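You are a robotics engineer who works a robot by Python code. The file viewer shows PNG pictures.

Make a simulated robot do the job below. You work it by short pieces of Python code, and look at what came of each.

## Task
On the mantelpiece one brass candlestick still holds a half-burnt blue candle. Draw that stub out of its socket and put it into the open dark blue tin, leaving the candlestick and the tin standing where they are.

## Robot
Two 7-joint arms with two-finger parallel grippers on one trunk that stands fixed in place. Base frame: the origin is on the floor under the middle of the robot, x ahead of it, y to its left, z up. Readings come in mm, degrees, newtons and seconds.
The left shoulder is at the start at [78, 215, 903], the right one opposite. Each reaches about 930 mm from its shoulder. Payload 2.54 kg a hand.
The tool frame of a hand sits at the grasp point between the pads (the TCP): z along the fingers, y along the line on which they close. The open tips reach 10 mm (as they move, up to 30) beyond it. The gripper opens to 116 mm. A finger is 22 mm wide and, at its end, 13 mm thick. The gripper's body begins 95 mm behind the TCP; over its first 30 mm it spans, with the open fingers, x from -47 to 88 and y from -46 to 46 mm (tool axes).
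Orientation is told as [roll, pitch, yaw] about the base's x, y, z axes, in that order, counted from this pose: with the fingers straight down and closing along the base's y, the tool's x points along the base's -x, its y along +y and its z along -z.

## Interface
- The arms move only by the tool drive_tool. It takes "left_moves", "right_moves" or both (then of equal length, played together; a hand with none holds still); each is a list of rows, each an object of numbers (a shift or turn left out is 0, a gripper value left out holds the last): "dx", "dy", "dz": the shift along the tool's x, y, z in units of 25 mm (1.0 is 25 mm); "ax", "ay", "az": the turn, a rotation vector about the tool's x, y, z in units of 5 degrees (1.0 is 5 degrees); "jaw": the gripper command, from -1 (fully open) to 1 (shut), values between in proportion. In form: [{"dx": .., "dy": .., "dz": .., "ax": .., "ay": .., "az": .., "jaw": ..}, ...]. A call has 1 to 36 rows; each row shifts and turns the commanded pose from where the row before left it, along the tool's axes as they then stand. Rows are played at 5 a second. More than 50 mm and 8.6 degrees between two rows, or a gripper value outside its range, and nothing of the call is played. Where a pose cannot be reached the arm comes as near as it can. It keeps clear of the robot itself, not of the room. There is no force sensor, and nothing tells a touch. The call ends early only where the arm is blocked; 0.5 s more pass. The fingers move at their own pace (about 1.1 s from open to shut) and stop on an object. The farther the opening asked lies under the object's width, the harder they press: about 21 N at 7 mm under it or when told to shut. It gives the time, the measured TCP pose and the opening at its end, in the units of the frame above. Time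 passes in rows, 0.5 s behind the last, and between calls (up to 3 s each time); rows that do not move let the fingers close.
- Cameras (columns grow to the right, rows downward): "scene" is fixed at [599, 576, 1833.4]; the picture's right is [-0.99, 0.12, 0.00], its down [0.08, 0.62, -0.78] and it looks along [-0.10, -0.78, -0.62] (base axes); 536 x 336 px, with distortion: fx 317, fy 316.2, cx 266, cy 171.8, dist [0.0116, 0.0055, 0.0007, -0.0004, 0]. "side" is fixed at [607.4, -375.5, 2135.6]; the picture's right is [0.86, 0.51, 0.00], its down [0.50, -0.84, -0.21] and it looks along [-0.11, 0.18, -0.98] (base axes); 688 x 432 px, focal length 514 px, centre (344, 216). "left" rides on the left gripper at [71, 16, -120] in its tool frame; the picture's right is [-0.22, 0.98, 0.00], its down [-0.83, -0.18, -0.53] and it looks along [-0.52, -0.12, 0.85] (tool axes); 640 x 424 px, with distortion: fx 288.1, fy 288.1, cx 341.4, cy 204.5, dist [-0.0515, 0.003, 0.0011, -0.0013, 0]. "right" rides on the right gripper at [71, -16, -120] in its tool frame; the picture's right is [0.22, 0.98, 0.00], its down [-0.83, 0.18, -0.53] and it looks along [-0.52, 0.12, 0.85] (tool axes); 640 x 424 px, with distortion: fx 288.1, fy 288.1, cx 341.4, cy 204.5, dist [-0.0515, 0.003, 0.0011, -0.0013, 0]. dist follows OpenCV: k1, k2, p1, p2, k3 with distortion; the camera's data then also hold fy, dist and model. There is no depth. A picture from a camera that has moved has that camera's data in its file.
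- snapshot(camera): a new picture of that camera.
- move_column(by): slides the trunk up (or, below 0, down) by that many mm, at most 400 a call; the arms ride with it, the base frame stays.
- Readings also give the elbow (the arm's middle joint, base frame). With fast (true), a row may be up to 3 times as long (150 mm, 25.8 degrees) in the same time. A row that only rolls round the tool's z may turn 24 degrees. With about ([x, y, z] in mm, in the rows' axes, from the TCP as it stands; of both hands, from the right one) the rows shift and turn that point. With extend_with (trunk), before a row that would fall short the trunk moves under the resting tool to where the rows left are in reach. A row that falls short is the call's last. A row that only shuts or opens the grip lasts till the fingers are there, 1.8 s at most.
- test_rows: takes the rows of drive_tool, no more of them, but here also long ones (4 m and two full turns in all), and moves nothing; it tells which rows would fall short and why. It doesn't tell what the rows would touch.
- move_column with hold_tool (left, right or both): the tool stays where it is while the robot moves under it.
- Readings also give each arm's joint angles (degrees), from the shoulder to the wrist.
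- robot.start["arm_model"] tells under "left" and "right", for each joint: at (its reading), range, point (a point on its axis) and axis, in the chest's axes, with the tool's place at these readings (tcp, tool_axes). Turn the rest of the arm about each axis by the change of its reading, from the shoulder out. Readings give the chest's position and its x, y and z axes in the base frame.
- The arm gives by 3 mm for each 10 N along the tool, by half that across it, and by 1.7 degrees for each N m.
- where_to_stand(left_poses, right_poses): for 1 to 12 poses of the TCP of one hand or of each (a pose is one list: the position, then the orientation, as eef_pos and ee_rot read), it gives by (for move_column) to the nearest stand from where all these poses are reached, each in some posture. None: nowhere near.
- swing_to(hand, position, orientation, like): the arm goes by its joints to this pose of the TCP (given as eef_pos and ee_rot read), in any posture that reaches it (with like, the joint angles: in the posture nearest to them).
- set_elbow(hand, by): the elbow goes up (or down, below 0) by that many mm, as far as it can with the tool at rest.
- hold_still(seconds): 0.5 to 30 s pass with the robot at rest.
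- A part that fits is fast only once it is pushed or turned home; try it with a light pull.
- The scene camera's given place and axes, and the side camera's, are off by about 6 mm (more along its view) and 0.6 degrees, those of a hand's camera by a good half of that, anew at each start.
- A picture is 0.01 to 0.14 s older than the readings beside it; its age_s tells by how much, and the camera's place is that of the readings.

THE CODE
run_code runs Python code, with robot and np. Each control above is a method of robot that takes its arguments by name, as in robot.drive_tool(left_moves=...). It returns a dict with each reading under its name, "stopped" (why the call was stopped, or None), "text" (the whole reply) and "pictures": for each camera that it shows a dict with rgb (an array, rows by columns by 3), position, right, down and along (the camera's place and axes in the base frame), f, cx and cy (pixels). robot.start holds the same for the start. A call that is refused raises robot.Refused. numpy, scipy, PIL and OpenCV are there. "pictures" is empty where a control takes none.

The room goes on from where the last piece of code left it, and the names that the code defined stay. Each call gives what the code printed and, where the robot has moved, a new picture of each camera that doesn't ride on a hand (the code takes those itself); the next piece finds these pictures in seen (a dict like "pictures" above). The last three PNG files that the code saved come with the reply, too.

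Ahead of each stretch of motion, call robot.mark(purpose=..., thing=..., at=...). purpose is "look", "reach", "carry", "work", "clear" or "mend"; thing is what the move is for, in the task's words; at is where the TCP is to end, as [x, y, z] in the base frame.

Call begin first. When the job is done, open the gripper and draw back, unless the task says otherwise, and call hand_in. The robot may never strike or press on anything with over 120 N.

Request:
begin()

```text
The code runs in /workdir/runs/start0.
time_s: 0.0
left_eef_pos: [467.4, 216.7, 1144.9]
left_ee_rot: [0.0, 0.0, 0.2]
left_width: 116.0
left_joint angles: [163.8, 19.8, -141.5, 60.9, 151.8, -115.2, 22.6]
left_elbow: [181.5, 320.5, 1218.9]
right_eef_pos: [355.6, -215.0, 1125.3]
right_ee_rot: [0.0, 0.0, -0.1]
right_width: 116.1
right_joint angles: [-4.2, 146.7, 46.9, 85.3, 152.0, -114.6, 38.4]
right_elbow: [112.5, -396.6, 1205.6]
trunk travel left (down, up): [-140.0, 149.0]
chest position: [47.1, -0.3, 903.3]
chest axes: [[1.0, 0.0, 0.0], [0.0, 1.0, 0.0], [0.0, 0.0, 1.0]]
at 0 s; pictures: scene, side
```

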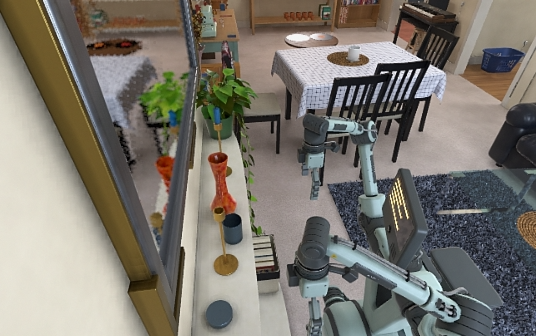

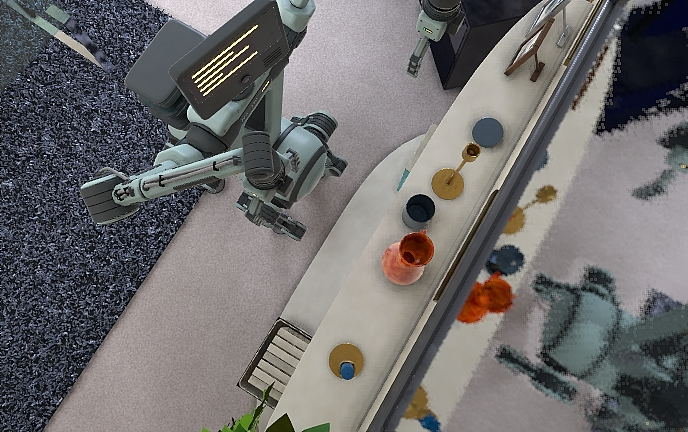

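```python
from PIL import Image
import cv2, json
print(robot.start.keys())
print(robot.start['arm_model'])
P=robot.start['pictures']
for k,v in P.items():
    print(k,{a:b for a,b in v.items() if a!='rgb'})
def save(img,name,box=None,s=1):
    im=Image.fromarray(img)
    if box: im=im.crop(box)
    im=im.resize((int(im.width*s),int(im.height*s)),Image.BICUBIC); im.save(name)
save(P['scene']['rgb'],'a.png',(150,60,330,336),4)
save(P['side']['rgb'],'b.png',(290,90,540,432),3.5)
L=robot.snapshot(camera='left');R=robot.snapshot(camera='right')
print(L.keys())
l=L['pictures']['left'];r=R['pictures']['right']
print({a:b for a,b in r.items() if a!='rgb'})
save(np.vstack([l['rgb'],r['rgb']]),'c.png',None,1.4)
```

```text
dict_keys(['stopped', 'text', 'time_s', 'left_eef_pos', 'left_ee_rot', 'left_width', 'left_joint angles', 'left_elbow', 'right_eef_pos', 'right_ee_rot', 'right_width', 'right_joint angles', 'right_elbow', 'trunk travel left (down, up)', 'chest position', 'chest axes', 'pictures', 'arm_model'])
{'left': {'at': [163.82, 19.78, -141.54, 60.86, 151.81, -115.17, 22.6], 'range': [[-66.0, 170.0], [-23.0, 147.0], [-147.0, 147.0], [2.0, 144.0], [-164.0, 164.0], [-115.0, 115.0], [-172.0, 172.0]], 'point': [[30.0, 150.6, 0.0], [30.0, 215.0, 0.0], [57.5, 250.5, 94.9], [138.0, 321.8, 316.0], [225.6, 295.7, 378.3], [418.8, 215.6, 476.8], [418.8, 215.5, 421.8]], 'axis': [[0.0, -1.0, 0.0], [-0.9604, 0.0, 0.2786], [-0.2622, -0.3385, -0.9037], [0.5235, 0.7368, -0.4278], [-0.8357, 0.3464, -0.4261], [-0.3831, -0.9237, 0.0005], [-0.0007, 0.0008, 1.0]], 'slides': [False, False, False, False, False, False, False], 'tcp': [419.0, 215.4, 241.8], 'tool_axes': [[-1.0, -0.0014, -0.0007], [-0.0014, 1.0, -0.0008], [0.0007, -0.0008, -1.0]]}, 'right': {'at': [-4.16, 146.68, 46.95, 85.31, 151.97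, -114.65, 38.4], 'range': [[-66.0, 170.0], [-23.0, 147.0], [-147.0, 147.0], [2.0, 144.0], [-164.0, 164.0], [-115.0, 115.0], [-172.0, 172.0]], 'point': [[30.0, -150.6, 0.0], [30.0, -215.0, 0.0], [36.4, -272.7, 87.5], [65.4, -395.1, 298.7], [143.0, -345.7, 360.2], [307.7, -215.4, 456.8], [307.8, -215.3, 401.8]], 'axis': [[0.0, -1.0, 0.0], [-0.9974, 0.0, 0.0725], [0.0606, -0.5494, 0.8334], [-0.7016, 0.5705, 0.427], [0.7126, 0.5636, 0.4178], [0.6204, -0.7843, -0.0001], [0.0006, 0.0006, -1.0]], 'slides': [False, False, False, False, False, False, False], 'tcp': [307.9, -215.2, 221.8], 'tool_axes': [[-1.0, 0.001, -0.0006], [0.001, 1.0, 0.0006], [0.0006, 0.0006, -1.0]]}}
scene {'position': array([ 599. ,  576. , 1833.4]), 'right': array([-0.9924,  0.1227,  0.    ]), 'down': array([ 0.0765,  0.6187, -0.7819]), 'along': array([-0.096 , -0.776 , -0.6234]), 'f': 317.0, 'cx': 266.0, 'cy': 171.8, 'fy': 316.2, 'dist': array([ 0.0116,  0.0055,  0.0007, -0.0004,  0.    ]), 'model': 'radial', 'age_s': 0.023}
right {'position': array([ 286.1, -231.4, 1246.4]), 'right': array([-0.2145,  0.9767,  0.0015]), 'down': array([0.8256, 0.1805, 0.5346]), 'along': array([ 0.5219,  0.116 , -0.8451]), 'f': 288.1, 'cx': 341.4, 'cy': 204.5, 'fy': 288.1, 'dist': array([-0.0515,  0.003 ,  0.0011, -0.0013,  0.    ]), 'model': 'radial', 'age_s': 0.017}
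left {'position': array([ 396.9,  231.3, 1265.7]), 'right': array([2.121e-01, 9.773e-01, 9.000e-04]), 'down': array([ 0.8252, -0.1796,  0.5355]), 'along': array([ 0.5235, -0.1128, -0.8445]), 'f': 288.1, 'cx': 341.4, 'cy': 204.5, 'fy': 288.1, 'dist': array([-0.0515,  0.003 ,  0.0011, -0.0013,  0.    ]), 'model': 'radial', 'age_s': 0.045}
side {'position': array([ 607.4, -375.5, 2135.6]), 'right': array([0.858 , 0.5137, 0.    ]), 'down': array([ 0.5025, -0.8392, -0.208 ]), 'along': array([-0.1068,  0.1784, -0.9781]), 'f': 514.4, 'cx': 344.0, 'cy': 216.0, 'age_s': 0.041}
dict_keys(['stopped', 'text', 'taken', 'pictures'])
{'position': array([ 286.1, -231.4, 1246.4]), 'right': array([-0.2145,  0.9767,  0.0015]), 'down': array([0.8256, 0.1805, 0.5346]), 'along': array([ 0.5219,  0.116 , -0.8451]), 'f': 288.1, 'cx': 341.4, 'cy': 204.5, 'fy': 288.1, 'dist': array([-0.0515,  0.003 ,  0.0011, -0.0013,  0.    ]), 'model': 'radial', 'age_s': 0.017}
at 0 s; pictures: a.png, b.png, c.png
```

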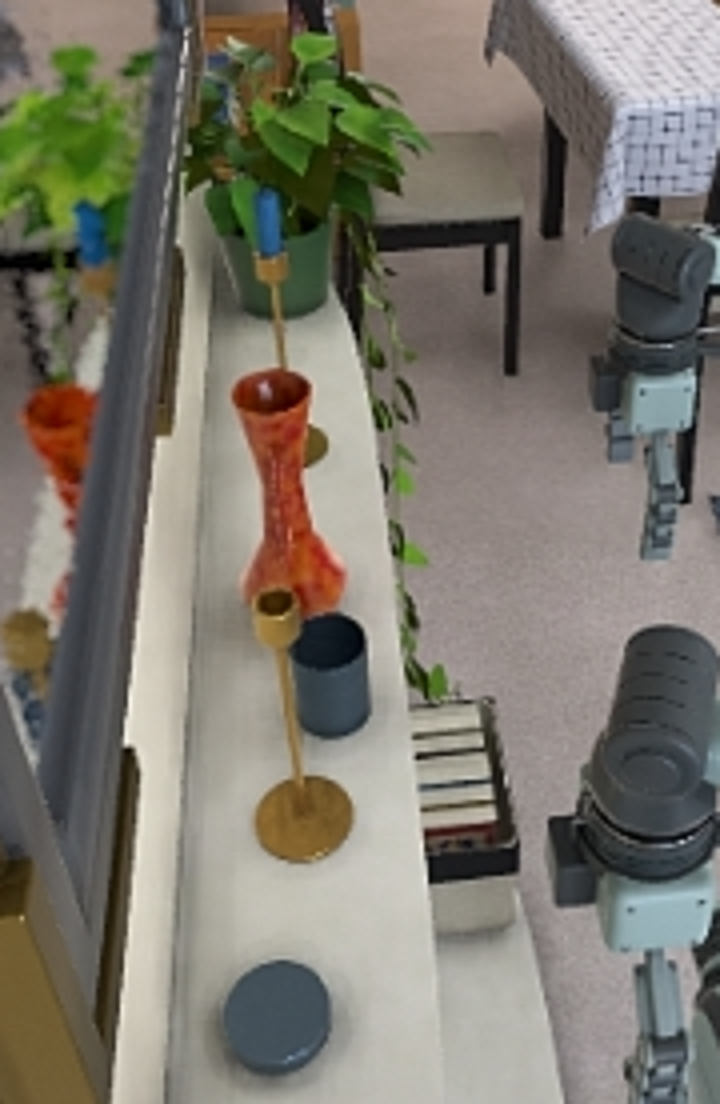

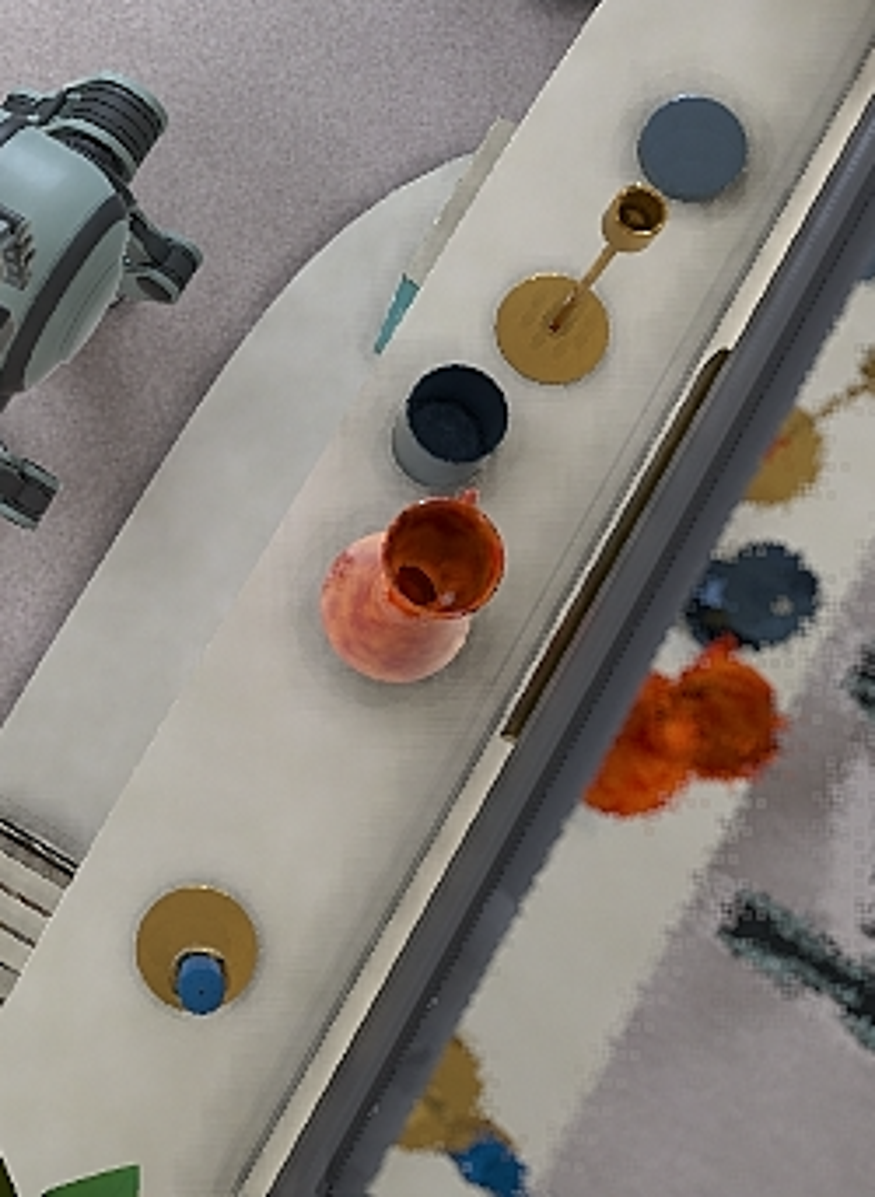

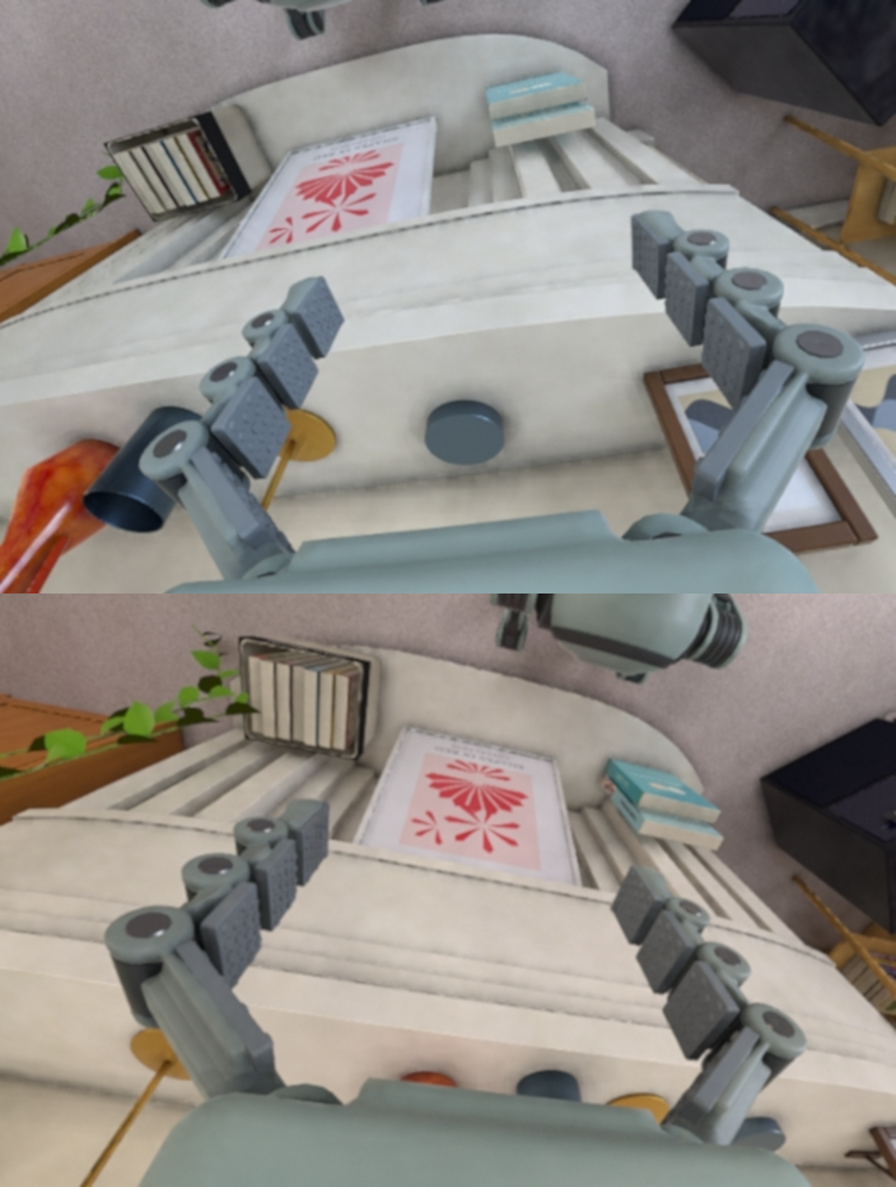

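```python
def ray(c,u,v):
    K=np.array([[c['f'],0,c['cx']],[0,c.get('fy',c['f']),c['cy']],[0,0,1.]])
    d=np.array(c.get('dist',np.zeros(5)),float)
    p=cv2.undistortPoints(np.array([[[u,v]]],float),K,d)[0,0]
    w=p[0]*np.array(c['right'])+p[1]*np.array(c['down'])+np.array(c['along'])
    return np.array(c['position'],float),w/np.linalg.norm(w)
def tri(*obs):
    A=np.zeros((3,3));b=np.zeros(3);rs=[ray(*o) for o in obs]
    for o,d in rs:
        M=np.eye(3)-np.outer(d,d);A+=M;b+=M@o
    p=np.linalg.solve(A,b)
    return p.round(1),[round(float(np.linalg.norm(np.cross(p-o,d))),1) for o,d in rs]
def atz(c,u,v,z):
    o,d=ray(c,u,v);return (o+d*(z-o[2])/d[2]).round(1)
def proj(c,p):
    p=np.atleast_2d(np.array(p,float))-c['position']
    q=np.stack([p@c['right'],p@c['down'],p@c['along']],1)
    K=np.array([[c['f'],0,c['cx']],[0,c.get('fy',c['f']),c['cy']],[0,0,1.]])
    d=np.array(c.get('dist',np.zeros(5)),float)
    return cv2.projectPoints(q,np.zeros(3),np.zeros(3),K,d)[0][:,0]
S=P['scene'];D=P['side']
sa=lambda x,y:(S,150+x/4-.5,60+y/4-.5)
sb=lambda x,y:(D,290+x/3.5-.5,90+y/3.5-.5)
sl=lambda x,y:(l,x/1.4-.5,y/1.4-.5)
sr=lambda x,y:(r,x/1.4-.5,y/1.4-424-.5)
print('candle top',tri(sa(268,194),sb(202,992)))
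print('cs base',tri(sa(292,441),sb(197,947),sr(168,1053)))
print('cs2 base',tri(sa(303,818),sb(553,328),sl(298,436)))
print('cs2 top',tri(sa(274,602),sb(641,208)))
print('tin top',tri(sa(329,641),sb(457,412),sl(124,511)))
print('vase top',tri(sa(272,390),sb(444,557)))
print('lid top',tri(sa(276,1012),sb(693,147),sl(463,438)))
save(P['scene']['rgb'],'a.png',(195,95,245,185),11)
save(P['side']['rgb'],'b.png',(315,330,380,395),12)
```

```text
candle top (array([ 647.3, -433.6, 1322.3]), [0.6, 0.6])
cs base (array([ 647.5, -433.5, 1043.2]), [5.7, 1.2, 5.3])
cs2 base (array([ 649.5,    8.6, 1040.8]), [2.0, 5.1, 6.5])
cs2 top (array([ 647.6,    5.8, 1264.8]), [1.6, 1.6])
tin top (array([ 622.5,  -92.4, 1116. ]), [3.4, 3.6, 6.3])
vase top (array([ 647.7, -204.6, 1277.3]), [0.7, 0.7])
lid top (array([ 667.7,  156.3, 1051.4]), [0.7, 4.5, 4.0])
at 0 s; pictures: a.png, b.png
```

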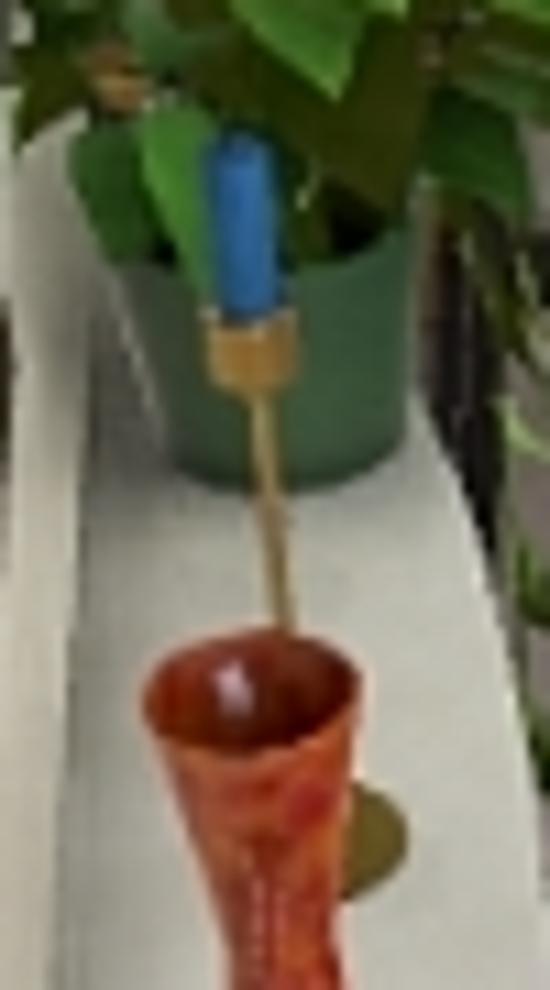

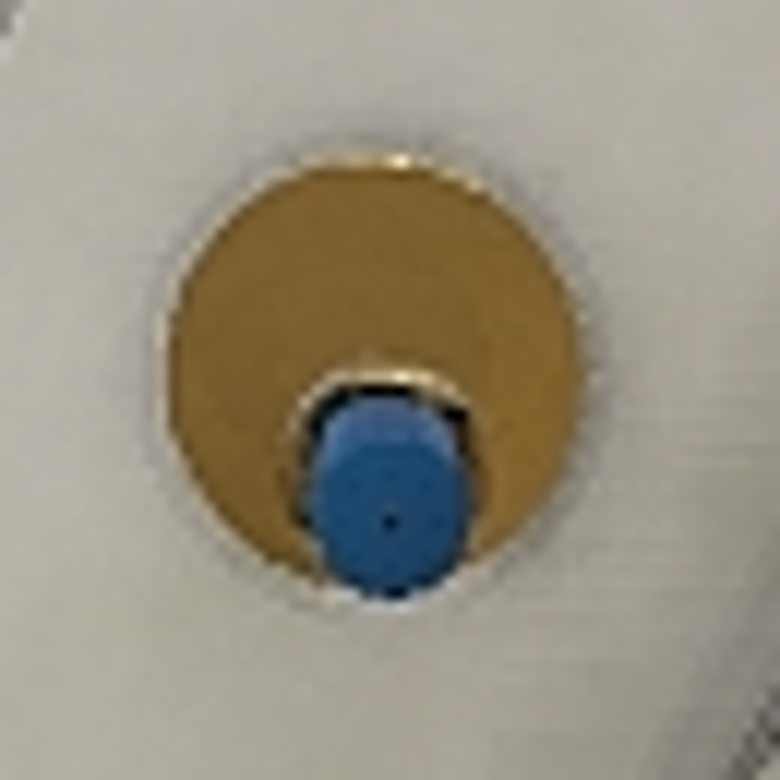

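```python
from scipy.spatial.transform import Rotation as Rot
R0=np.diag([-1.,1,-1])
def Rof(rpy): return Rot.from_euler('xyz',rpy,degrees=True).as_matrix()@R0
def rpyof(Rm): return Rot.from_matrix(Rm@R0.T).as_euler('xyz',degrees=True)
zM=1038
print('front edge',[atz(*sb(*p),zM) for p in [(600,5),(420,290),(75,870),(5,1000)]])
print('front edge scene',[atz(*sa(*p),zM) for p in [(440,1100),(410,700),(385,480)]])
print('back edge',[atz(*sb(*p),zM) for p in [(870,45),(500,735),(240,1185)]])
print('back edge scene',[atz(*sa(*p),zM) for p in [(168,1090),(190,650),(208,330)]])
def aty(c,u,v,y):
    o,d=ray(c,u,v);return (o+d*(y-o[1])/d[1]).round(1)
def atx(c,u,v,x):
    o,d=ray(c,u,v);return (o+d*(x-o[0])/d[0]).round(1)
sc=lambda x,y:(S,195+x/11-.5,95+y/11-.5)
for n,p in dict(top=(240,145),cuptop=(250,315),cupbot=(255,385)).items(): print(n,aty(*sc(*p),-433.5))
for n,p in dict(tintop=(329,641),tinbot=(333,712),cup2top=(274,602),cup2bot=(277,634)).items(): print(n,aty(*sa(*p),-92 if 'tin' in n else 7))
print('plant', atz(*sb(135,1168),1300), atz(*sb(135,1168),1200), atz(D,265,385,1200))
save(r['rgb'],'a.png',(60,120,300,380),4)
save(r['rgb'],'b.png',(400,160,640,420),4)
save(S['rgb'],'c.png',(0,0,400,336),3)
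```

```text
front edge [array([ 567.2,  215.2, 1038. ]), array([ 561.5,  -15.5, 1038. ]), array([ 561.8, -432.9, 1038. ]), array([ 565.5, -516.9, 1038. ])]
front edge scene [array([ 570.5,  217.4, 1038. ]), array([ 561.1,  -97.3, 1038. ]), array([ 560.9, -375.8, 1038. ])]
back edge [array([ 732.1,  281.1, 1038. ]), array([ 739.9, -234. , 1038. ]), array([ 735.2, -533.9, 1038. ])]
back edge scene [array([ 735.4,  190.6, 1038. ]), array([ 739.3, -173.9, 1038. ]), array([ 741.6, -667.2, 1038. ])]
top [ 647.1 -433.5 1323.6]
cuptop [ 649.8 -433.5 1262.8]
cupbot [ 650.7 -433.5 1236.5]
tintop [ 620.8  -92.  1120.9]
tinbot [ 623.1  -92.  1038.8]
cup2top [ 649.1    7.  1266.1]
cup2bot [ 649.9    7.  1237.3]
plant [ 661.7 -513.6 1300. ] [ 668.2 -530.2 1200. ] [ 541.7 -533.  1200. ]
at 0 s; pictures: a.png, b.png, c.png
```

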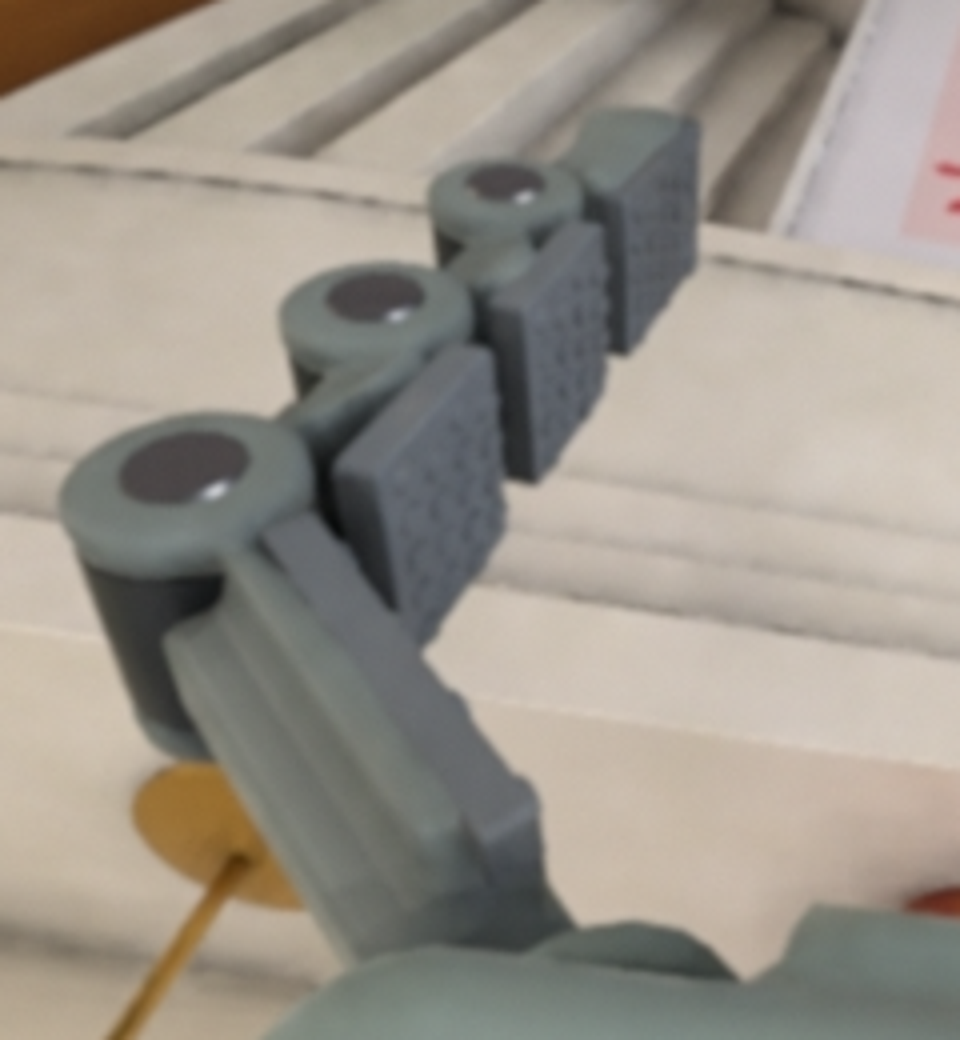

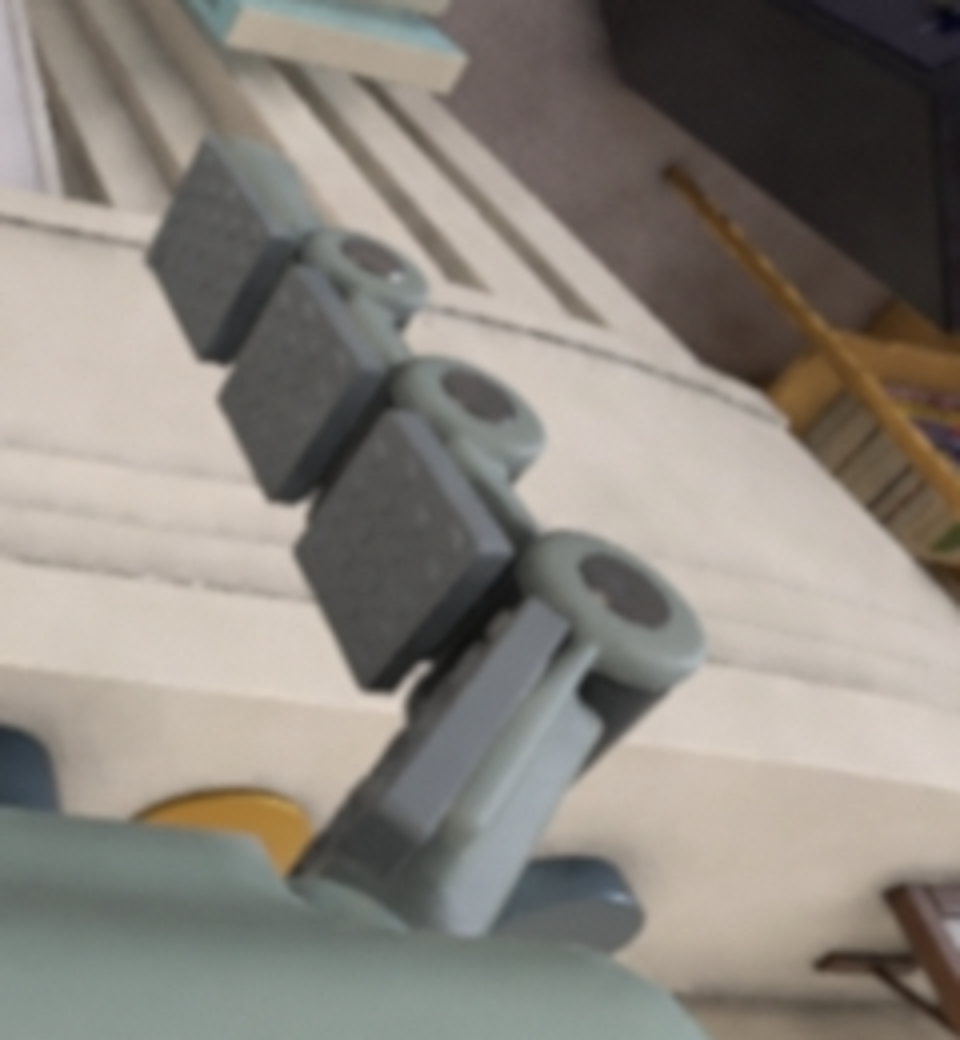

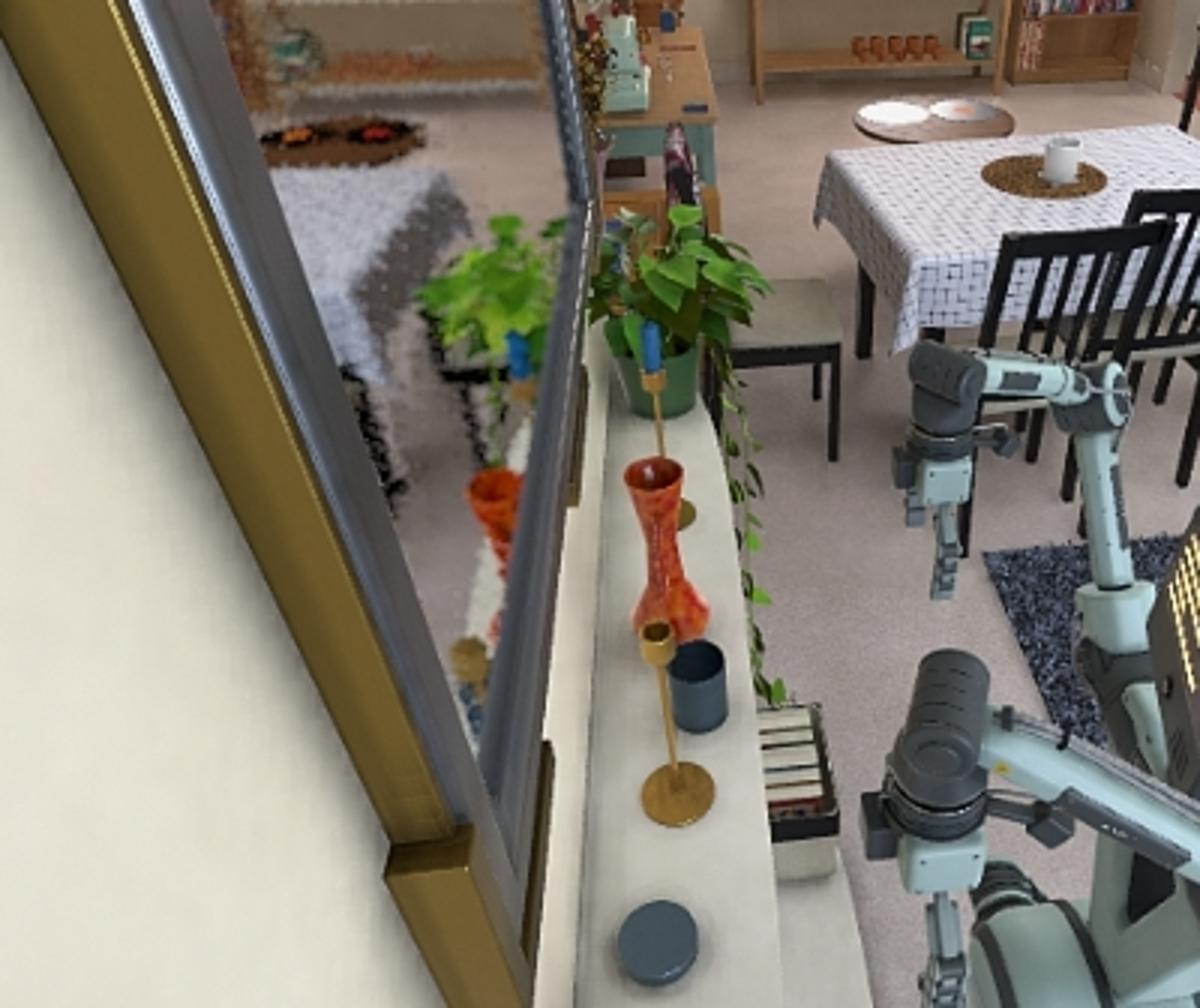

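```python
st=robot.start
def totool(c,pos,rpy):
    Rm=Rof(rpy);c2=dict(c)
    c2['position']=Rm.T@(c['position']-np.array(pos))
    for k in('right','down','along'): c2[k]=Rm.T@c[k]
    return c2
rt=totool(r,st['right_eef_pos'],st['right_ee_rot'])
print(rt['position'])
fa=lambda x,y:(rt,60+x/4-.5,120+y/4-.5)
fb=lambda x,y:(rt,400+x/4-.5,160+y/4-.5)
for p in [(695,122),(698,268),(622,190),(628,352),(603,228),(520,308),(535,480),(490,352),(372,478)]: print('A',aty(*fa(*p),-58))
for p in [(212,140),(147,258),(270,238),(205,357),(297,268),(350,372),(277,497),(395,410),(475,550),(368,688)]: print('B',aty(*fb(*p),58))
def rows_to(p0,R0_,wps):
    # wps: list of (pos, R, jaw) -> rows
    rows=[];p=np.array(p0,float);Rm=R0_
    for q,Q,j in wps:
        d=Rm.T@(np.array(q,float)-p)/25
        a=Rot.from_matrix(Rm.T@Q).as_rotvec(degrees=True)/5
        row=dict(dx=d[0],dy=d[1],dz=d[2],ax=a[0],ay=a[1],az=a[2])
        row={k:float(v) for k,v in row.items()}
        if j is not None: row['jaw']=float(j)
        rows.append(row);p=np.array(q,float);Rm=Q
    return rows
def Rg(tilt,yaw): return Rof([0,-(90-tilt),yaw])
print(Rg(20,0).round(2))
for tilt in (0,15,25,35):
  for yaw in (0,-20):
    G=Rg(tilt,yaw);G2=Rg(tilt,10)
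    c=np.array([647,-433.5,1300.])-G[:,2]*12
    wps=[(c-G[:,2]*100,G,None),(c,G,None),(c+[0,0,50],G,None),([540,-300,1340],G2,None),([560,-110,1240],G2,None),([612,-94,1220],G2,None),([612,-94,1140],G2,None)]
    t=robot.test_rows(right_moves=rows_to(st['right_eef_pos'],Rof(st['right_ee_rot']),wps))
    print(tilt,yaw,t['text'])
```

```text
[  69.47127076  -16.52127534 -121.1       ]
A [  5.1 -58.   15.7]
A [-18.1 -58.   18.8]
A [  7.3 -58.   -9.1]
A [-14.7 -58.   -7.9]
A [  5.5 -58.  -14.6]
A [  7.3 -58.  -33.9]
A [-13.2 -58.  -33.4]
A [  6.5 -58.  -39.8]
A [  7.6 -58.  -58.1]
B [ 7.4 58.  10. ]
B [-13.8  58.   11.9]
B [  6.8  58.  -11.7]
B [-11.8  58.  -11.8]
B [  7.8  58.  -18.8]
B [  6.3  58.  -34.6]
B [-11.   58.  -35.6]
B [  8.5  58.  -42.3]
B [  7.7  58.  -58.3]
B [-11.   58.  -58.8]
[[-0.34  0.    0.94]
 [ 0.    1.    0.  ]
 [-0.94  0.   -0.34]]
0 0 every row is in reach
0 -20 every row is in reach
15 0 every row is in reach
15 -20 every row is in reach
25 0 right hand would fall short: row 3 (row 3: joint 2 at its end (1 is at the shoulder); short by 10.0 mm and 0.0 degrees; another posture of the arm reaches the last pose; with extend_with the robot looks for a place from which the rows are in reach)
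25 -20 right hand would fall short: row 3 (row 3: joint 2 at its end (1 is at the shoulder); short by 19.0 mm and 0.0 degrees; another posture of the arm reaches the last pose; with extend_with the robot looks for a place from which the rows are in reach)
35 0 right hand would fall short: row 1, 2, 3, 4, 5, 6, 7 (row 1: joint 2 at its end (1 is at the shoulder); short by 60.0 mm and 9.0 degrees; another posture of the arm reaches the last pose; with extend_with the robot looks for a place from which the rows are in reach)
35 -20 right hand would fall short: row 1, 2, 3, 4, 5, 6, 7 (row 1: joint 2, 6 at its end (1 is at the shoulder); short by 116.0 mm and 18.0 degrees; another posture of the arm reaches the last pose; with extend_with the robot looks for a place from which the rows are in reach)
at 0 s; pictures: scene, side
```

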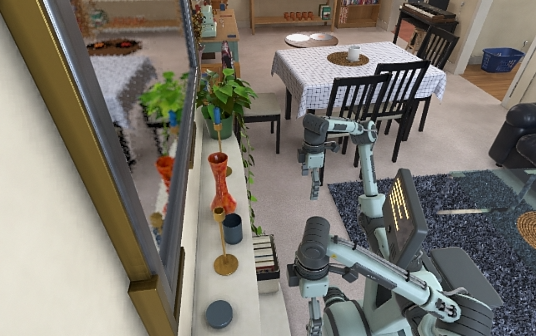

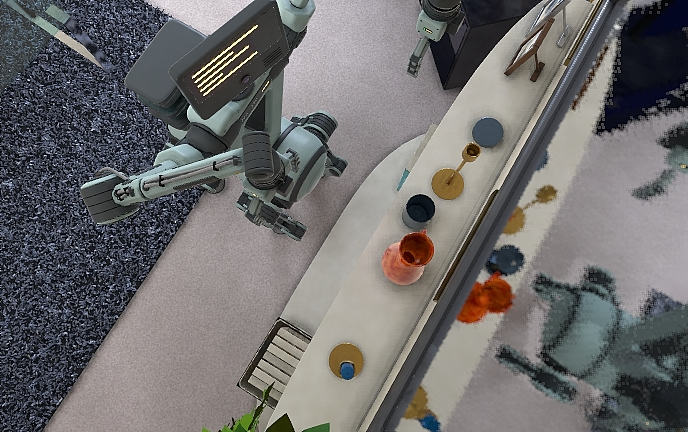

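```python
from scipy.spatial.transform import Slerp
def jaw(w): return 1-2*w/116
def ease(n):
    t=np.arange(1,n+1)/n; return (1-np.cos(np.pi*t))/2
def seg(p0,Ra,p1,Rb,n,w0=None,w1=None):
    sl_=Slerp([0,1],Rot.from_matrix([Ra,Rb]))
    return [(np.array(p0)*(1-s)+np.array(p1)*s,sl_(min(s,1)).as_matrix(),None if w1 is None else jaw(w0+(w1-w0)*s)) for s in ease(n)]
def show(o):
    print({k:o[k] for k in ['stopped','time_s','right_eef_pos','right_ee_rot','right_width','right_joint angles','right_elbow','chest position']})
G=Rg(10,-8)
cand=np.array([647.3,-433.5,1310.])
pre=cand-G[:,2]*(17+70)
p0=np.array(st['right_eef_pos']);Ra=Rof(st['right_ee_rot'])
rows=rows_to(p0,Ra,seg(p0,Ra,pre,G,17,116,56))
print(pre,robot.test_rows(right_moves=rows)['text'])
t=robot.test_rows(right_moves=rows)
if 'every row' in t['text']:
    robot.mark(purpose='reach',thing='blue candle stub',at=[float(x) for x in pre])
    o=robot.drive_tool(right_moves=rows);show(o)
    h1=robot.snapshot(camera='right')['pictures']['right']
    save(h1['rgb'],'a.png',None,2)
```

```text
[ 562.45554057 -421.57588885 1325.10739146] every row is in reach
{'stopped': None, 'time_s': 4.0, 'right_eef_pos': [563.6, -422.1, 1325.2], 'right_ee_rot': [-0.9, -80.1, -7.1], 'right_width': 60.9, 'right_joint angles': [-3.7, 128.1, 49.9, 79.2, 93.6, -59.8, 28.0], 'right_elbow': [109.5, -479.0, 1128.4], 'chest position': [47.1, -0.3, 903.0]}
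at 4 s; pictures: scene, side, a.png
```

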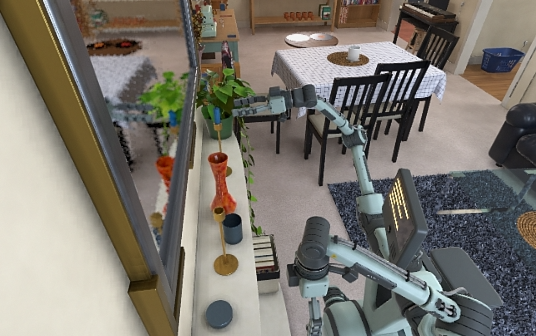

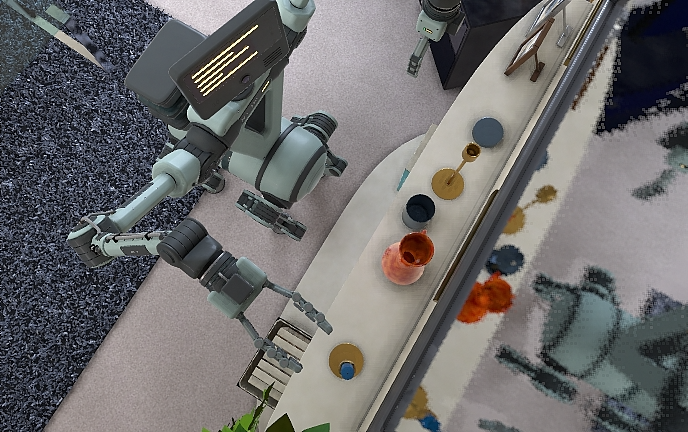

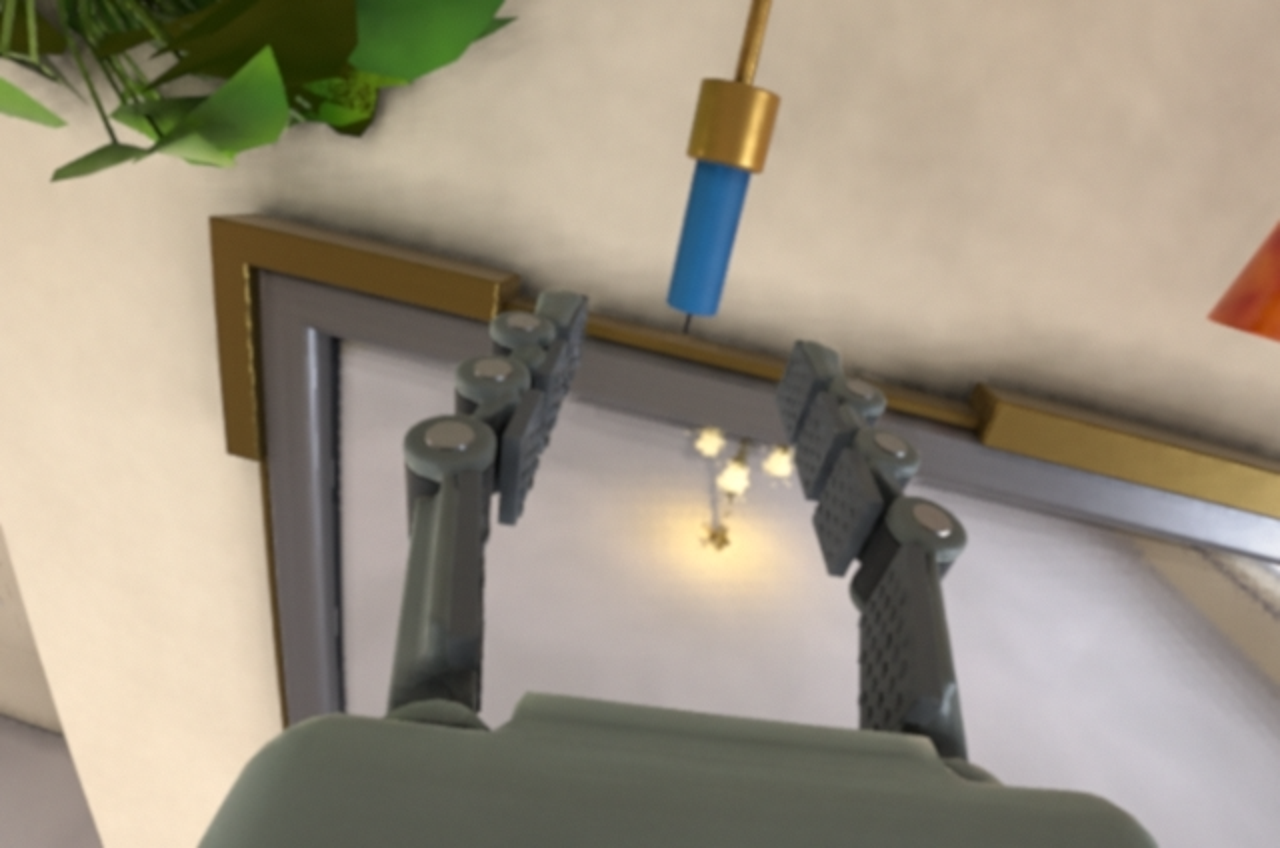

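```python
h1=robot.snapshot(camera='right')['pictures']['right']
D1=robot.snapshot(camera='side')['pictures']['side']
S1=robot.snapshot(camera='scene')['pictures']['scene']
save(h1['rgb'],'a.png',(230,20,460,270),4.5)
save(D1['rgb'],'b.png',(230,270,380,400),7)
save(S1['rgb'],'c.png',(200,75,320,145),9)
print({a:b for a,b in h1.items() if a!='rgb'})
```

```text
{'position': array([ 432.2, -418.8, 1275.9]), 'right': array([ 0.0983,  0.9719, -0.2139]), 'down': array([-0.3544,  0.235 ,  0.9051]), 'along': array([ 0.9299, -0.0131,  0.3675]), 'f': 288.1, 'cx': 341.4, 'cy': 204.5, 'fy': 288.1, 'dist': array([-0.0515,  0.003 ,  0.0011, -0.0013,  0.    ]), 'model': 'radial', 'age_s': 0.036}
at 4 s; pictures: a.png, b.png, c.png
```

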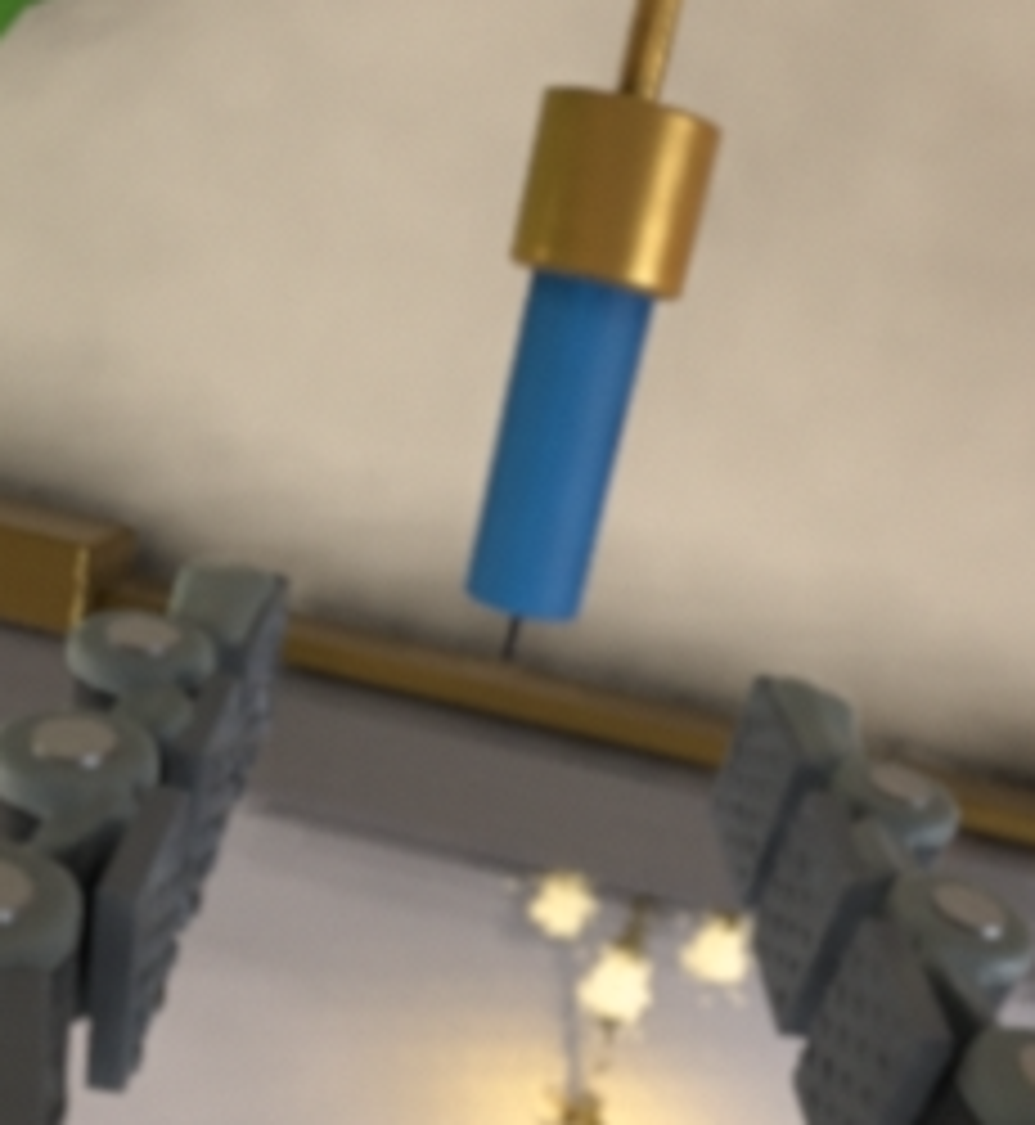

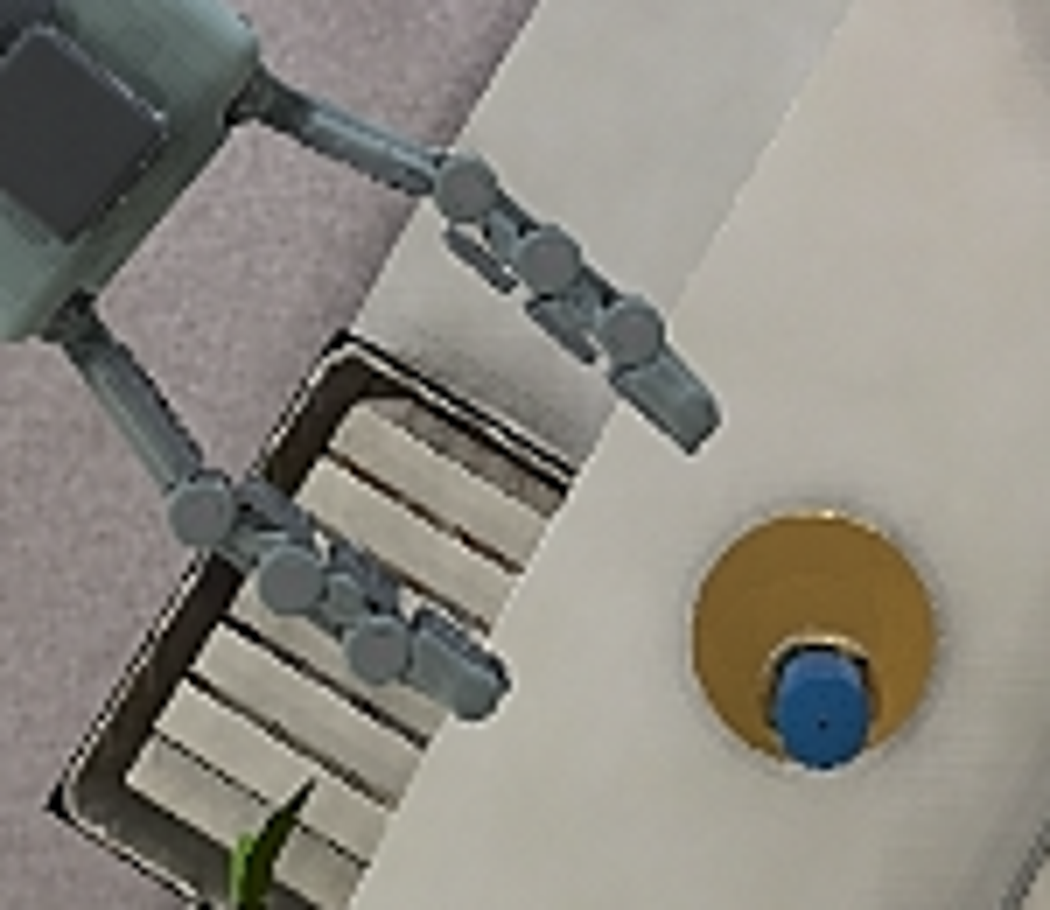

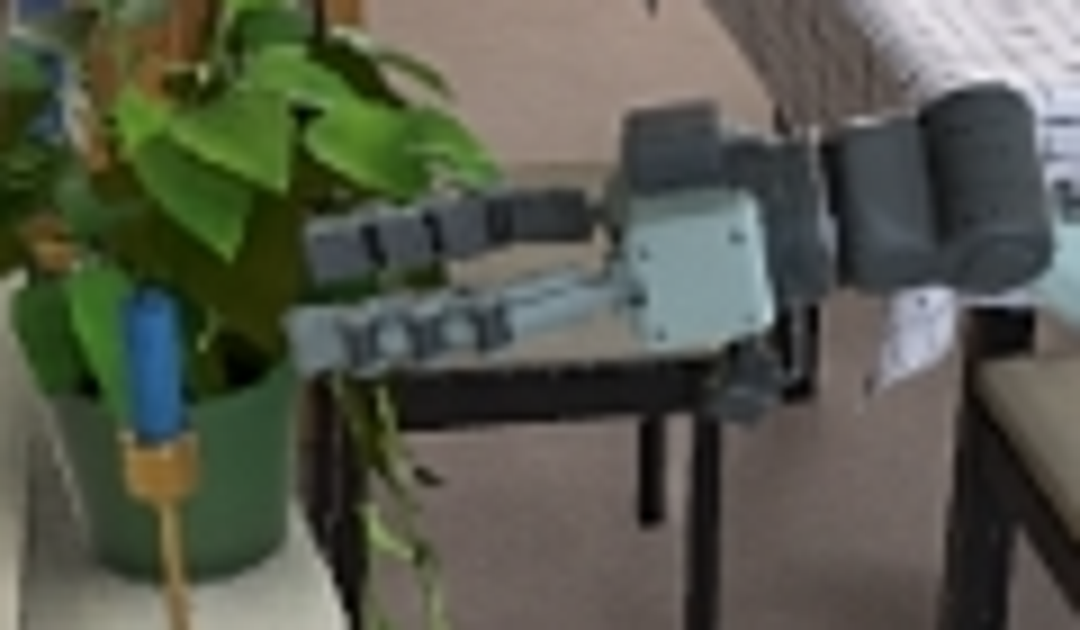

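```python
pos=np.array(o['right_eef_pos']);Rm=Rof(o['right_ee_rot'])
T=lambda p:(Rm.T@(np.array(p)-pos)).round(1)
ha=lambda x,y:(h1,230+x/4.5-.5,20+y/4.5-.5)
db=lambda x,y:(D1,230+x/7-.5,270+y/7-.5)
s1=lambda x,y:(S1,200+x/9-.5,75+y/9-.5)
top=tri(ha(524,603),db(822,722),s1(150,300));print('top',top,T(top[0]))
top2=tri(ha(524,603),db(822,722));print('top',top2,T(top2[0]))
for n,p in dict(top=(524,603),cuptop=(596,279),cupbot=(632,108),cuptopL=(512,259),cuptopR=(680,298),cL=(468,592),cR=(579,614),stem=(660,2)).items():
    q=atx(*ha(*p),647.5);print(n,q,T(q))
# fingertips
for n,a,b in [('+y tip top',db(695,452),None),('-y tip top',db(503,680),None)]:
    q=atz(*a,1331);print(n,q,T(q))
for n,a in [('+y pad back',db(612,380)),('-y pad back',db(425,612))]:
    q=atz(*a,1335);print(n,q,T(q))
ht=totool(h1,pos,o['right_ee_rot'])
hb=lambda x,y:(ht,230+x/4.5-.5,20+y/4.5-.5)
for p in [(287,578),(762,678),(718,800),(800,775),(755,905)]:
    print(atx(*hb(*p),10 if p[1]<790 else -10), aty(*hb(*p),-28 if p[0]<500 else 28))
print(proj(S1,pos+Rm@[0,28,27]),proj(S1,pos+Rm@[0,-28,27]), s1(295,345)[1:],s1(310,255)[1:])
```

```text
top (array([ 647.7, -430.9, 1322.1]), [4.1, 2.6, 2.0]) [-11.5   3.   83.8]
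top (array([ 647.6, -430.5, 1320.2]), [3.1, 3.1]) [-9.6  3.4 84. ]
top [ 647.5 -427.3 1320. ] [-9.3  6.5 83.5]
cuptop [ 647.5 -427.5 1268.2] [41.7  6.5 92.4]
cupbot [ 647.5 -427.9 1243.9] [65.7  6.1 96.6]
cuptopL [ 647.5 -440.9 1268.2] [41.4 -6.8 94.2]
cuptopR [ 647.5 -414.3 1268.1] [42.1 19.5 90.6]
cL [ 647.5 -436.9 1320.4] [-9.9 -3.  84.7]
cR [ 647.5 -418.  1319.6] [-8.7 15.7 82.2]
stem [ 647.5 -427.4 1229.4] [79.9  6.7 99. ]
+y tip top [ 594.2 -398.6 1331. ] [-10.4  27.5  25.6]
-y tip top [ 583.6 -460.6 1331. ] [ -9.9 -35.4  23.8]
+y pad back [ 570.8 -394.7 1335. ] [-10.3  28.1   1.6]
-y pad back [ 561.9 -456.9 1335. ] [-10.1 -34.7   1.4]
[ 10.  -27.9  27.2] [  9.4 -28.   28.6]
[10.  31.7 26.3] [14.8 28.  14.7]
[-10.   32.7  29.7] [-2.  28.  14.9]
[10.  31.7  1.9] [14.8 28.  -7.7]
[-10.   33.8   5.7] [-0.4 28.  -9.3]
[[232.28604285 112.43198841]] [[233.85755795 104.85250121]] (232.27777777777777, 112.83333333333334) (233.94444444444446, 102.83333333333333)
at 4 s; pictures: none, as the robot has not moved
```

```python
ctop=pos+Rm@np.array([-9.5,4.0,84.0]);print(ctop)
gp=ctop-[0,0,11]-Rm[:,2]*16
rows=rows_to(pos,Rm,seg(pos,Rm,gp,Rm,7,56,42))
robot.mark(purpose='reach',thing='blue candle stub',at=[float(x) for x in gp])
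o=robot.drive_tool(right_moves=rows);show(o);print(gp)
def look(hbox=(230,20,460,270),dbox=(270,300,390,420),sbox=(195,80,295,180)):
    global h1,D1,S1
    h1=robot.snapshot(camera='right')['pictures']['right']
    D1=robot.snapshot(camera='side')['pictures']['side']
    S1=robot.snapshot(camera='scene')['pictures']['scene']
    save(h1['rgb'],'a.png',hbox,4);save(D1['rgb'],'b.png',dbox,7);save(S1['rgb'],'c.png',sbox,8)
look()
```

```text
[ 647.71801165 -429.87665042 1320.10747367]
{'stopped': None, 'time_s': 6.2, 'right_eef_pos': [632.0, -427.6, 1311.6], 'right_ee_rot': [-0.6, -79.8, -7.1], 'right_width': 42.2, 'right_joint angles': [-12.8, 132.3, 49.8, 71.2, 95.0, -52.8, 26.1], 'right_elbow': [143.9, -466.3, 1143.0], 'chest position': [47.1, -0.3, 903.0]}
[ 632.11011724 -427.67932532 1311.85799991]
at 6 s; pictures: scene, side, a.png, b.png, c.png
```

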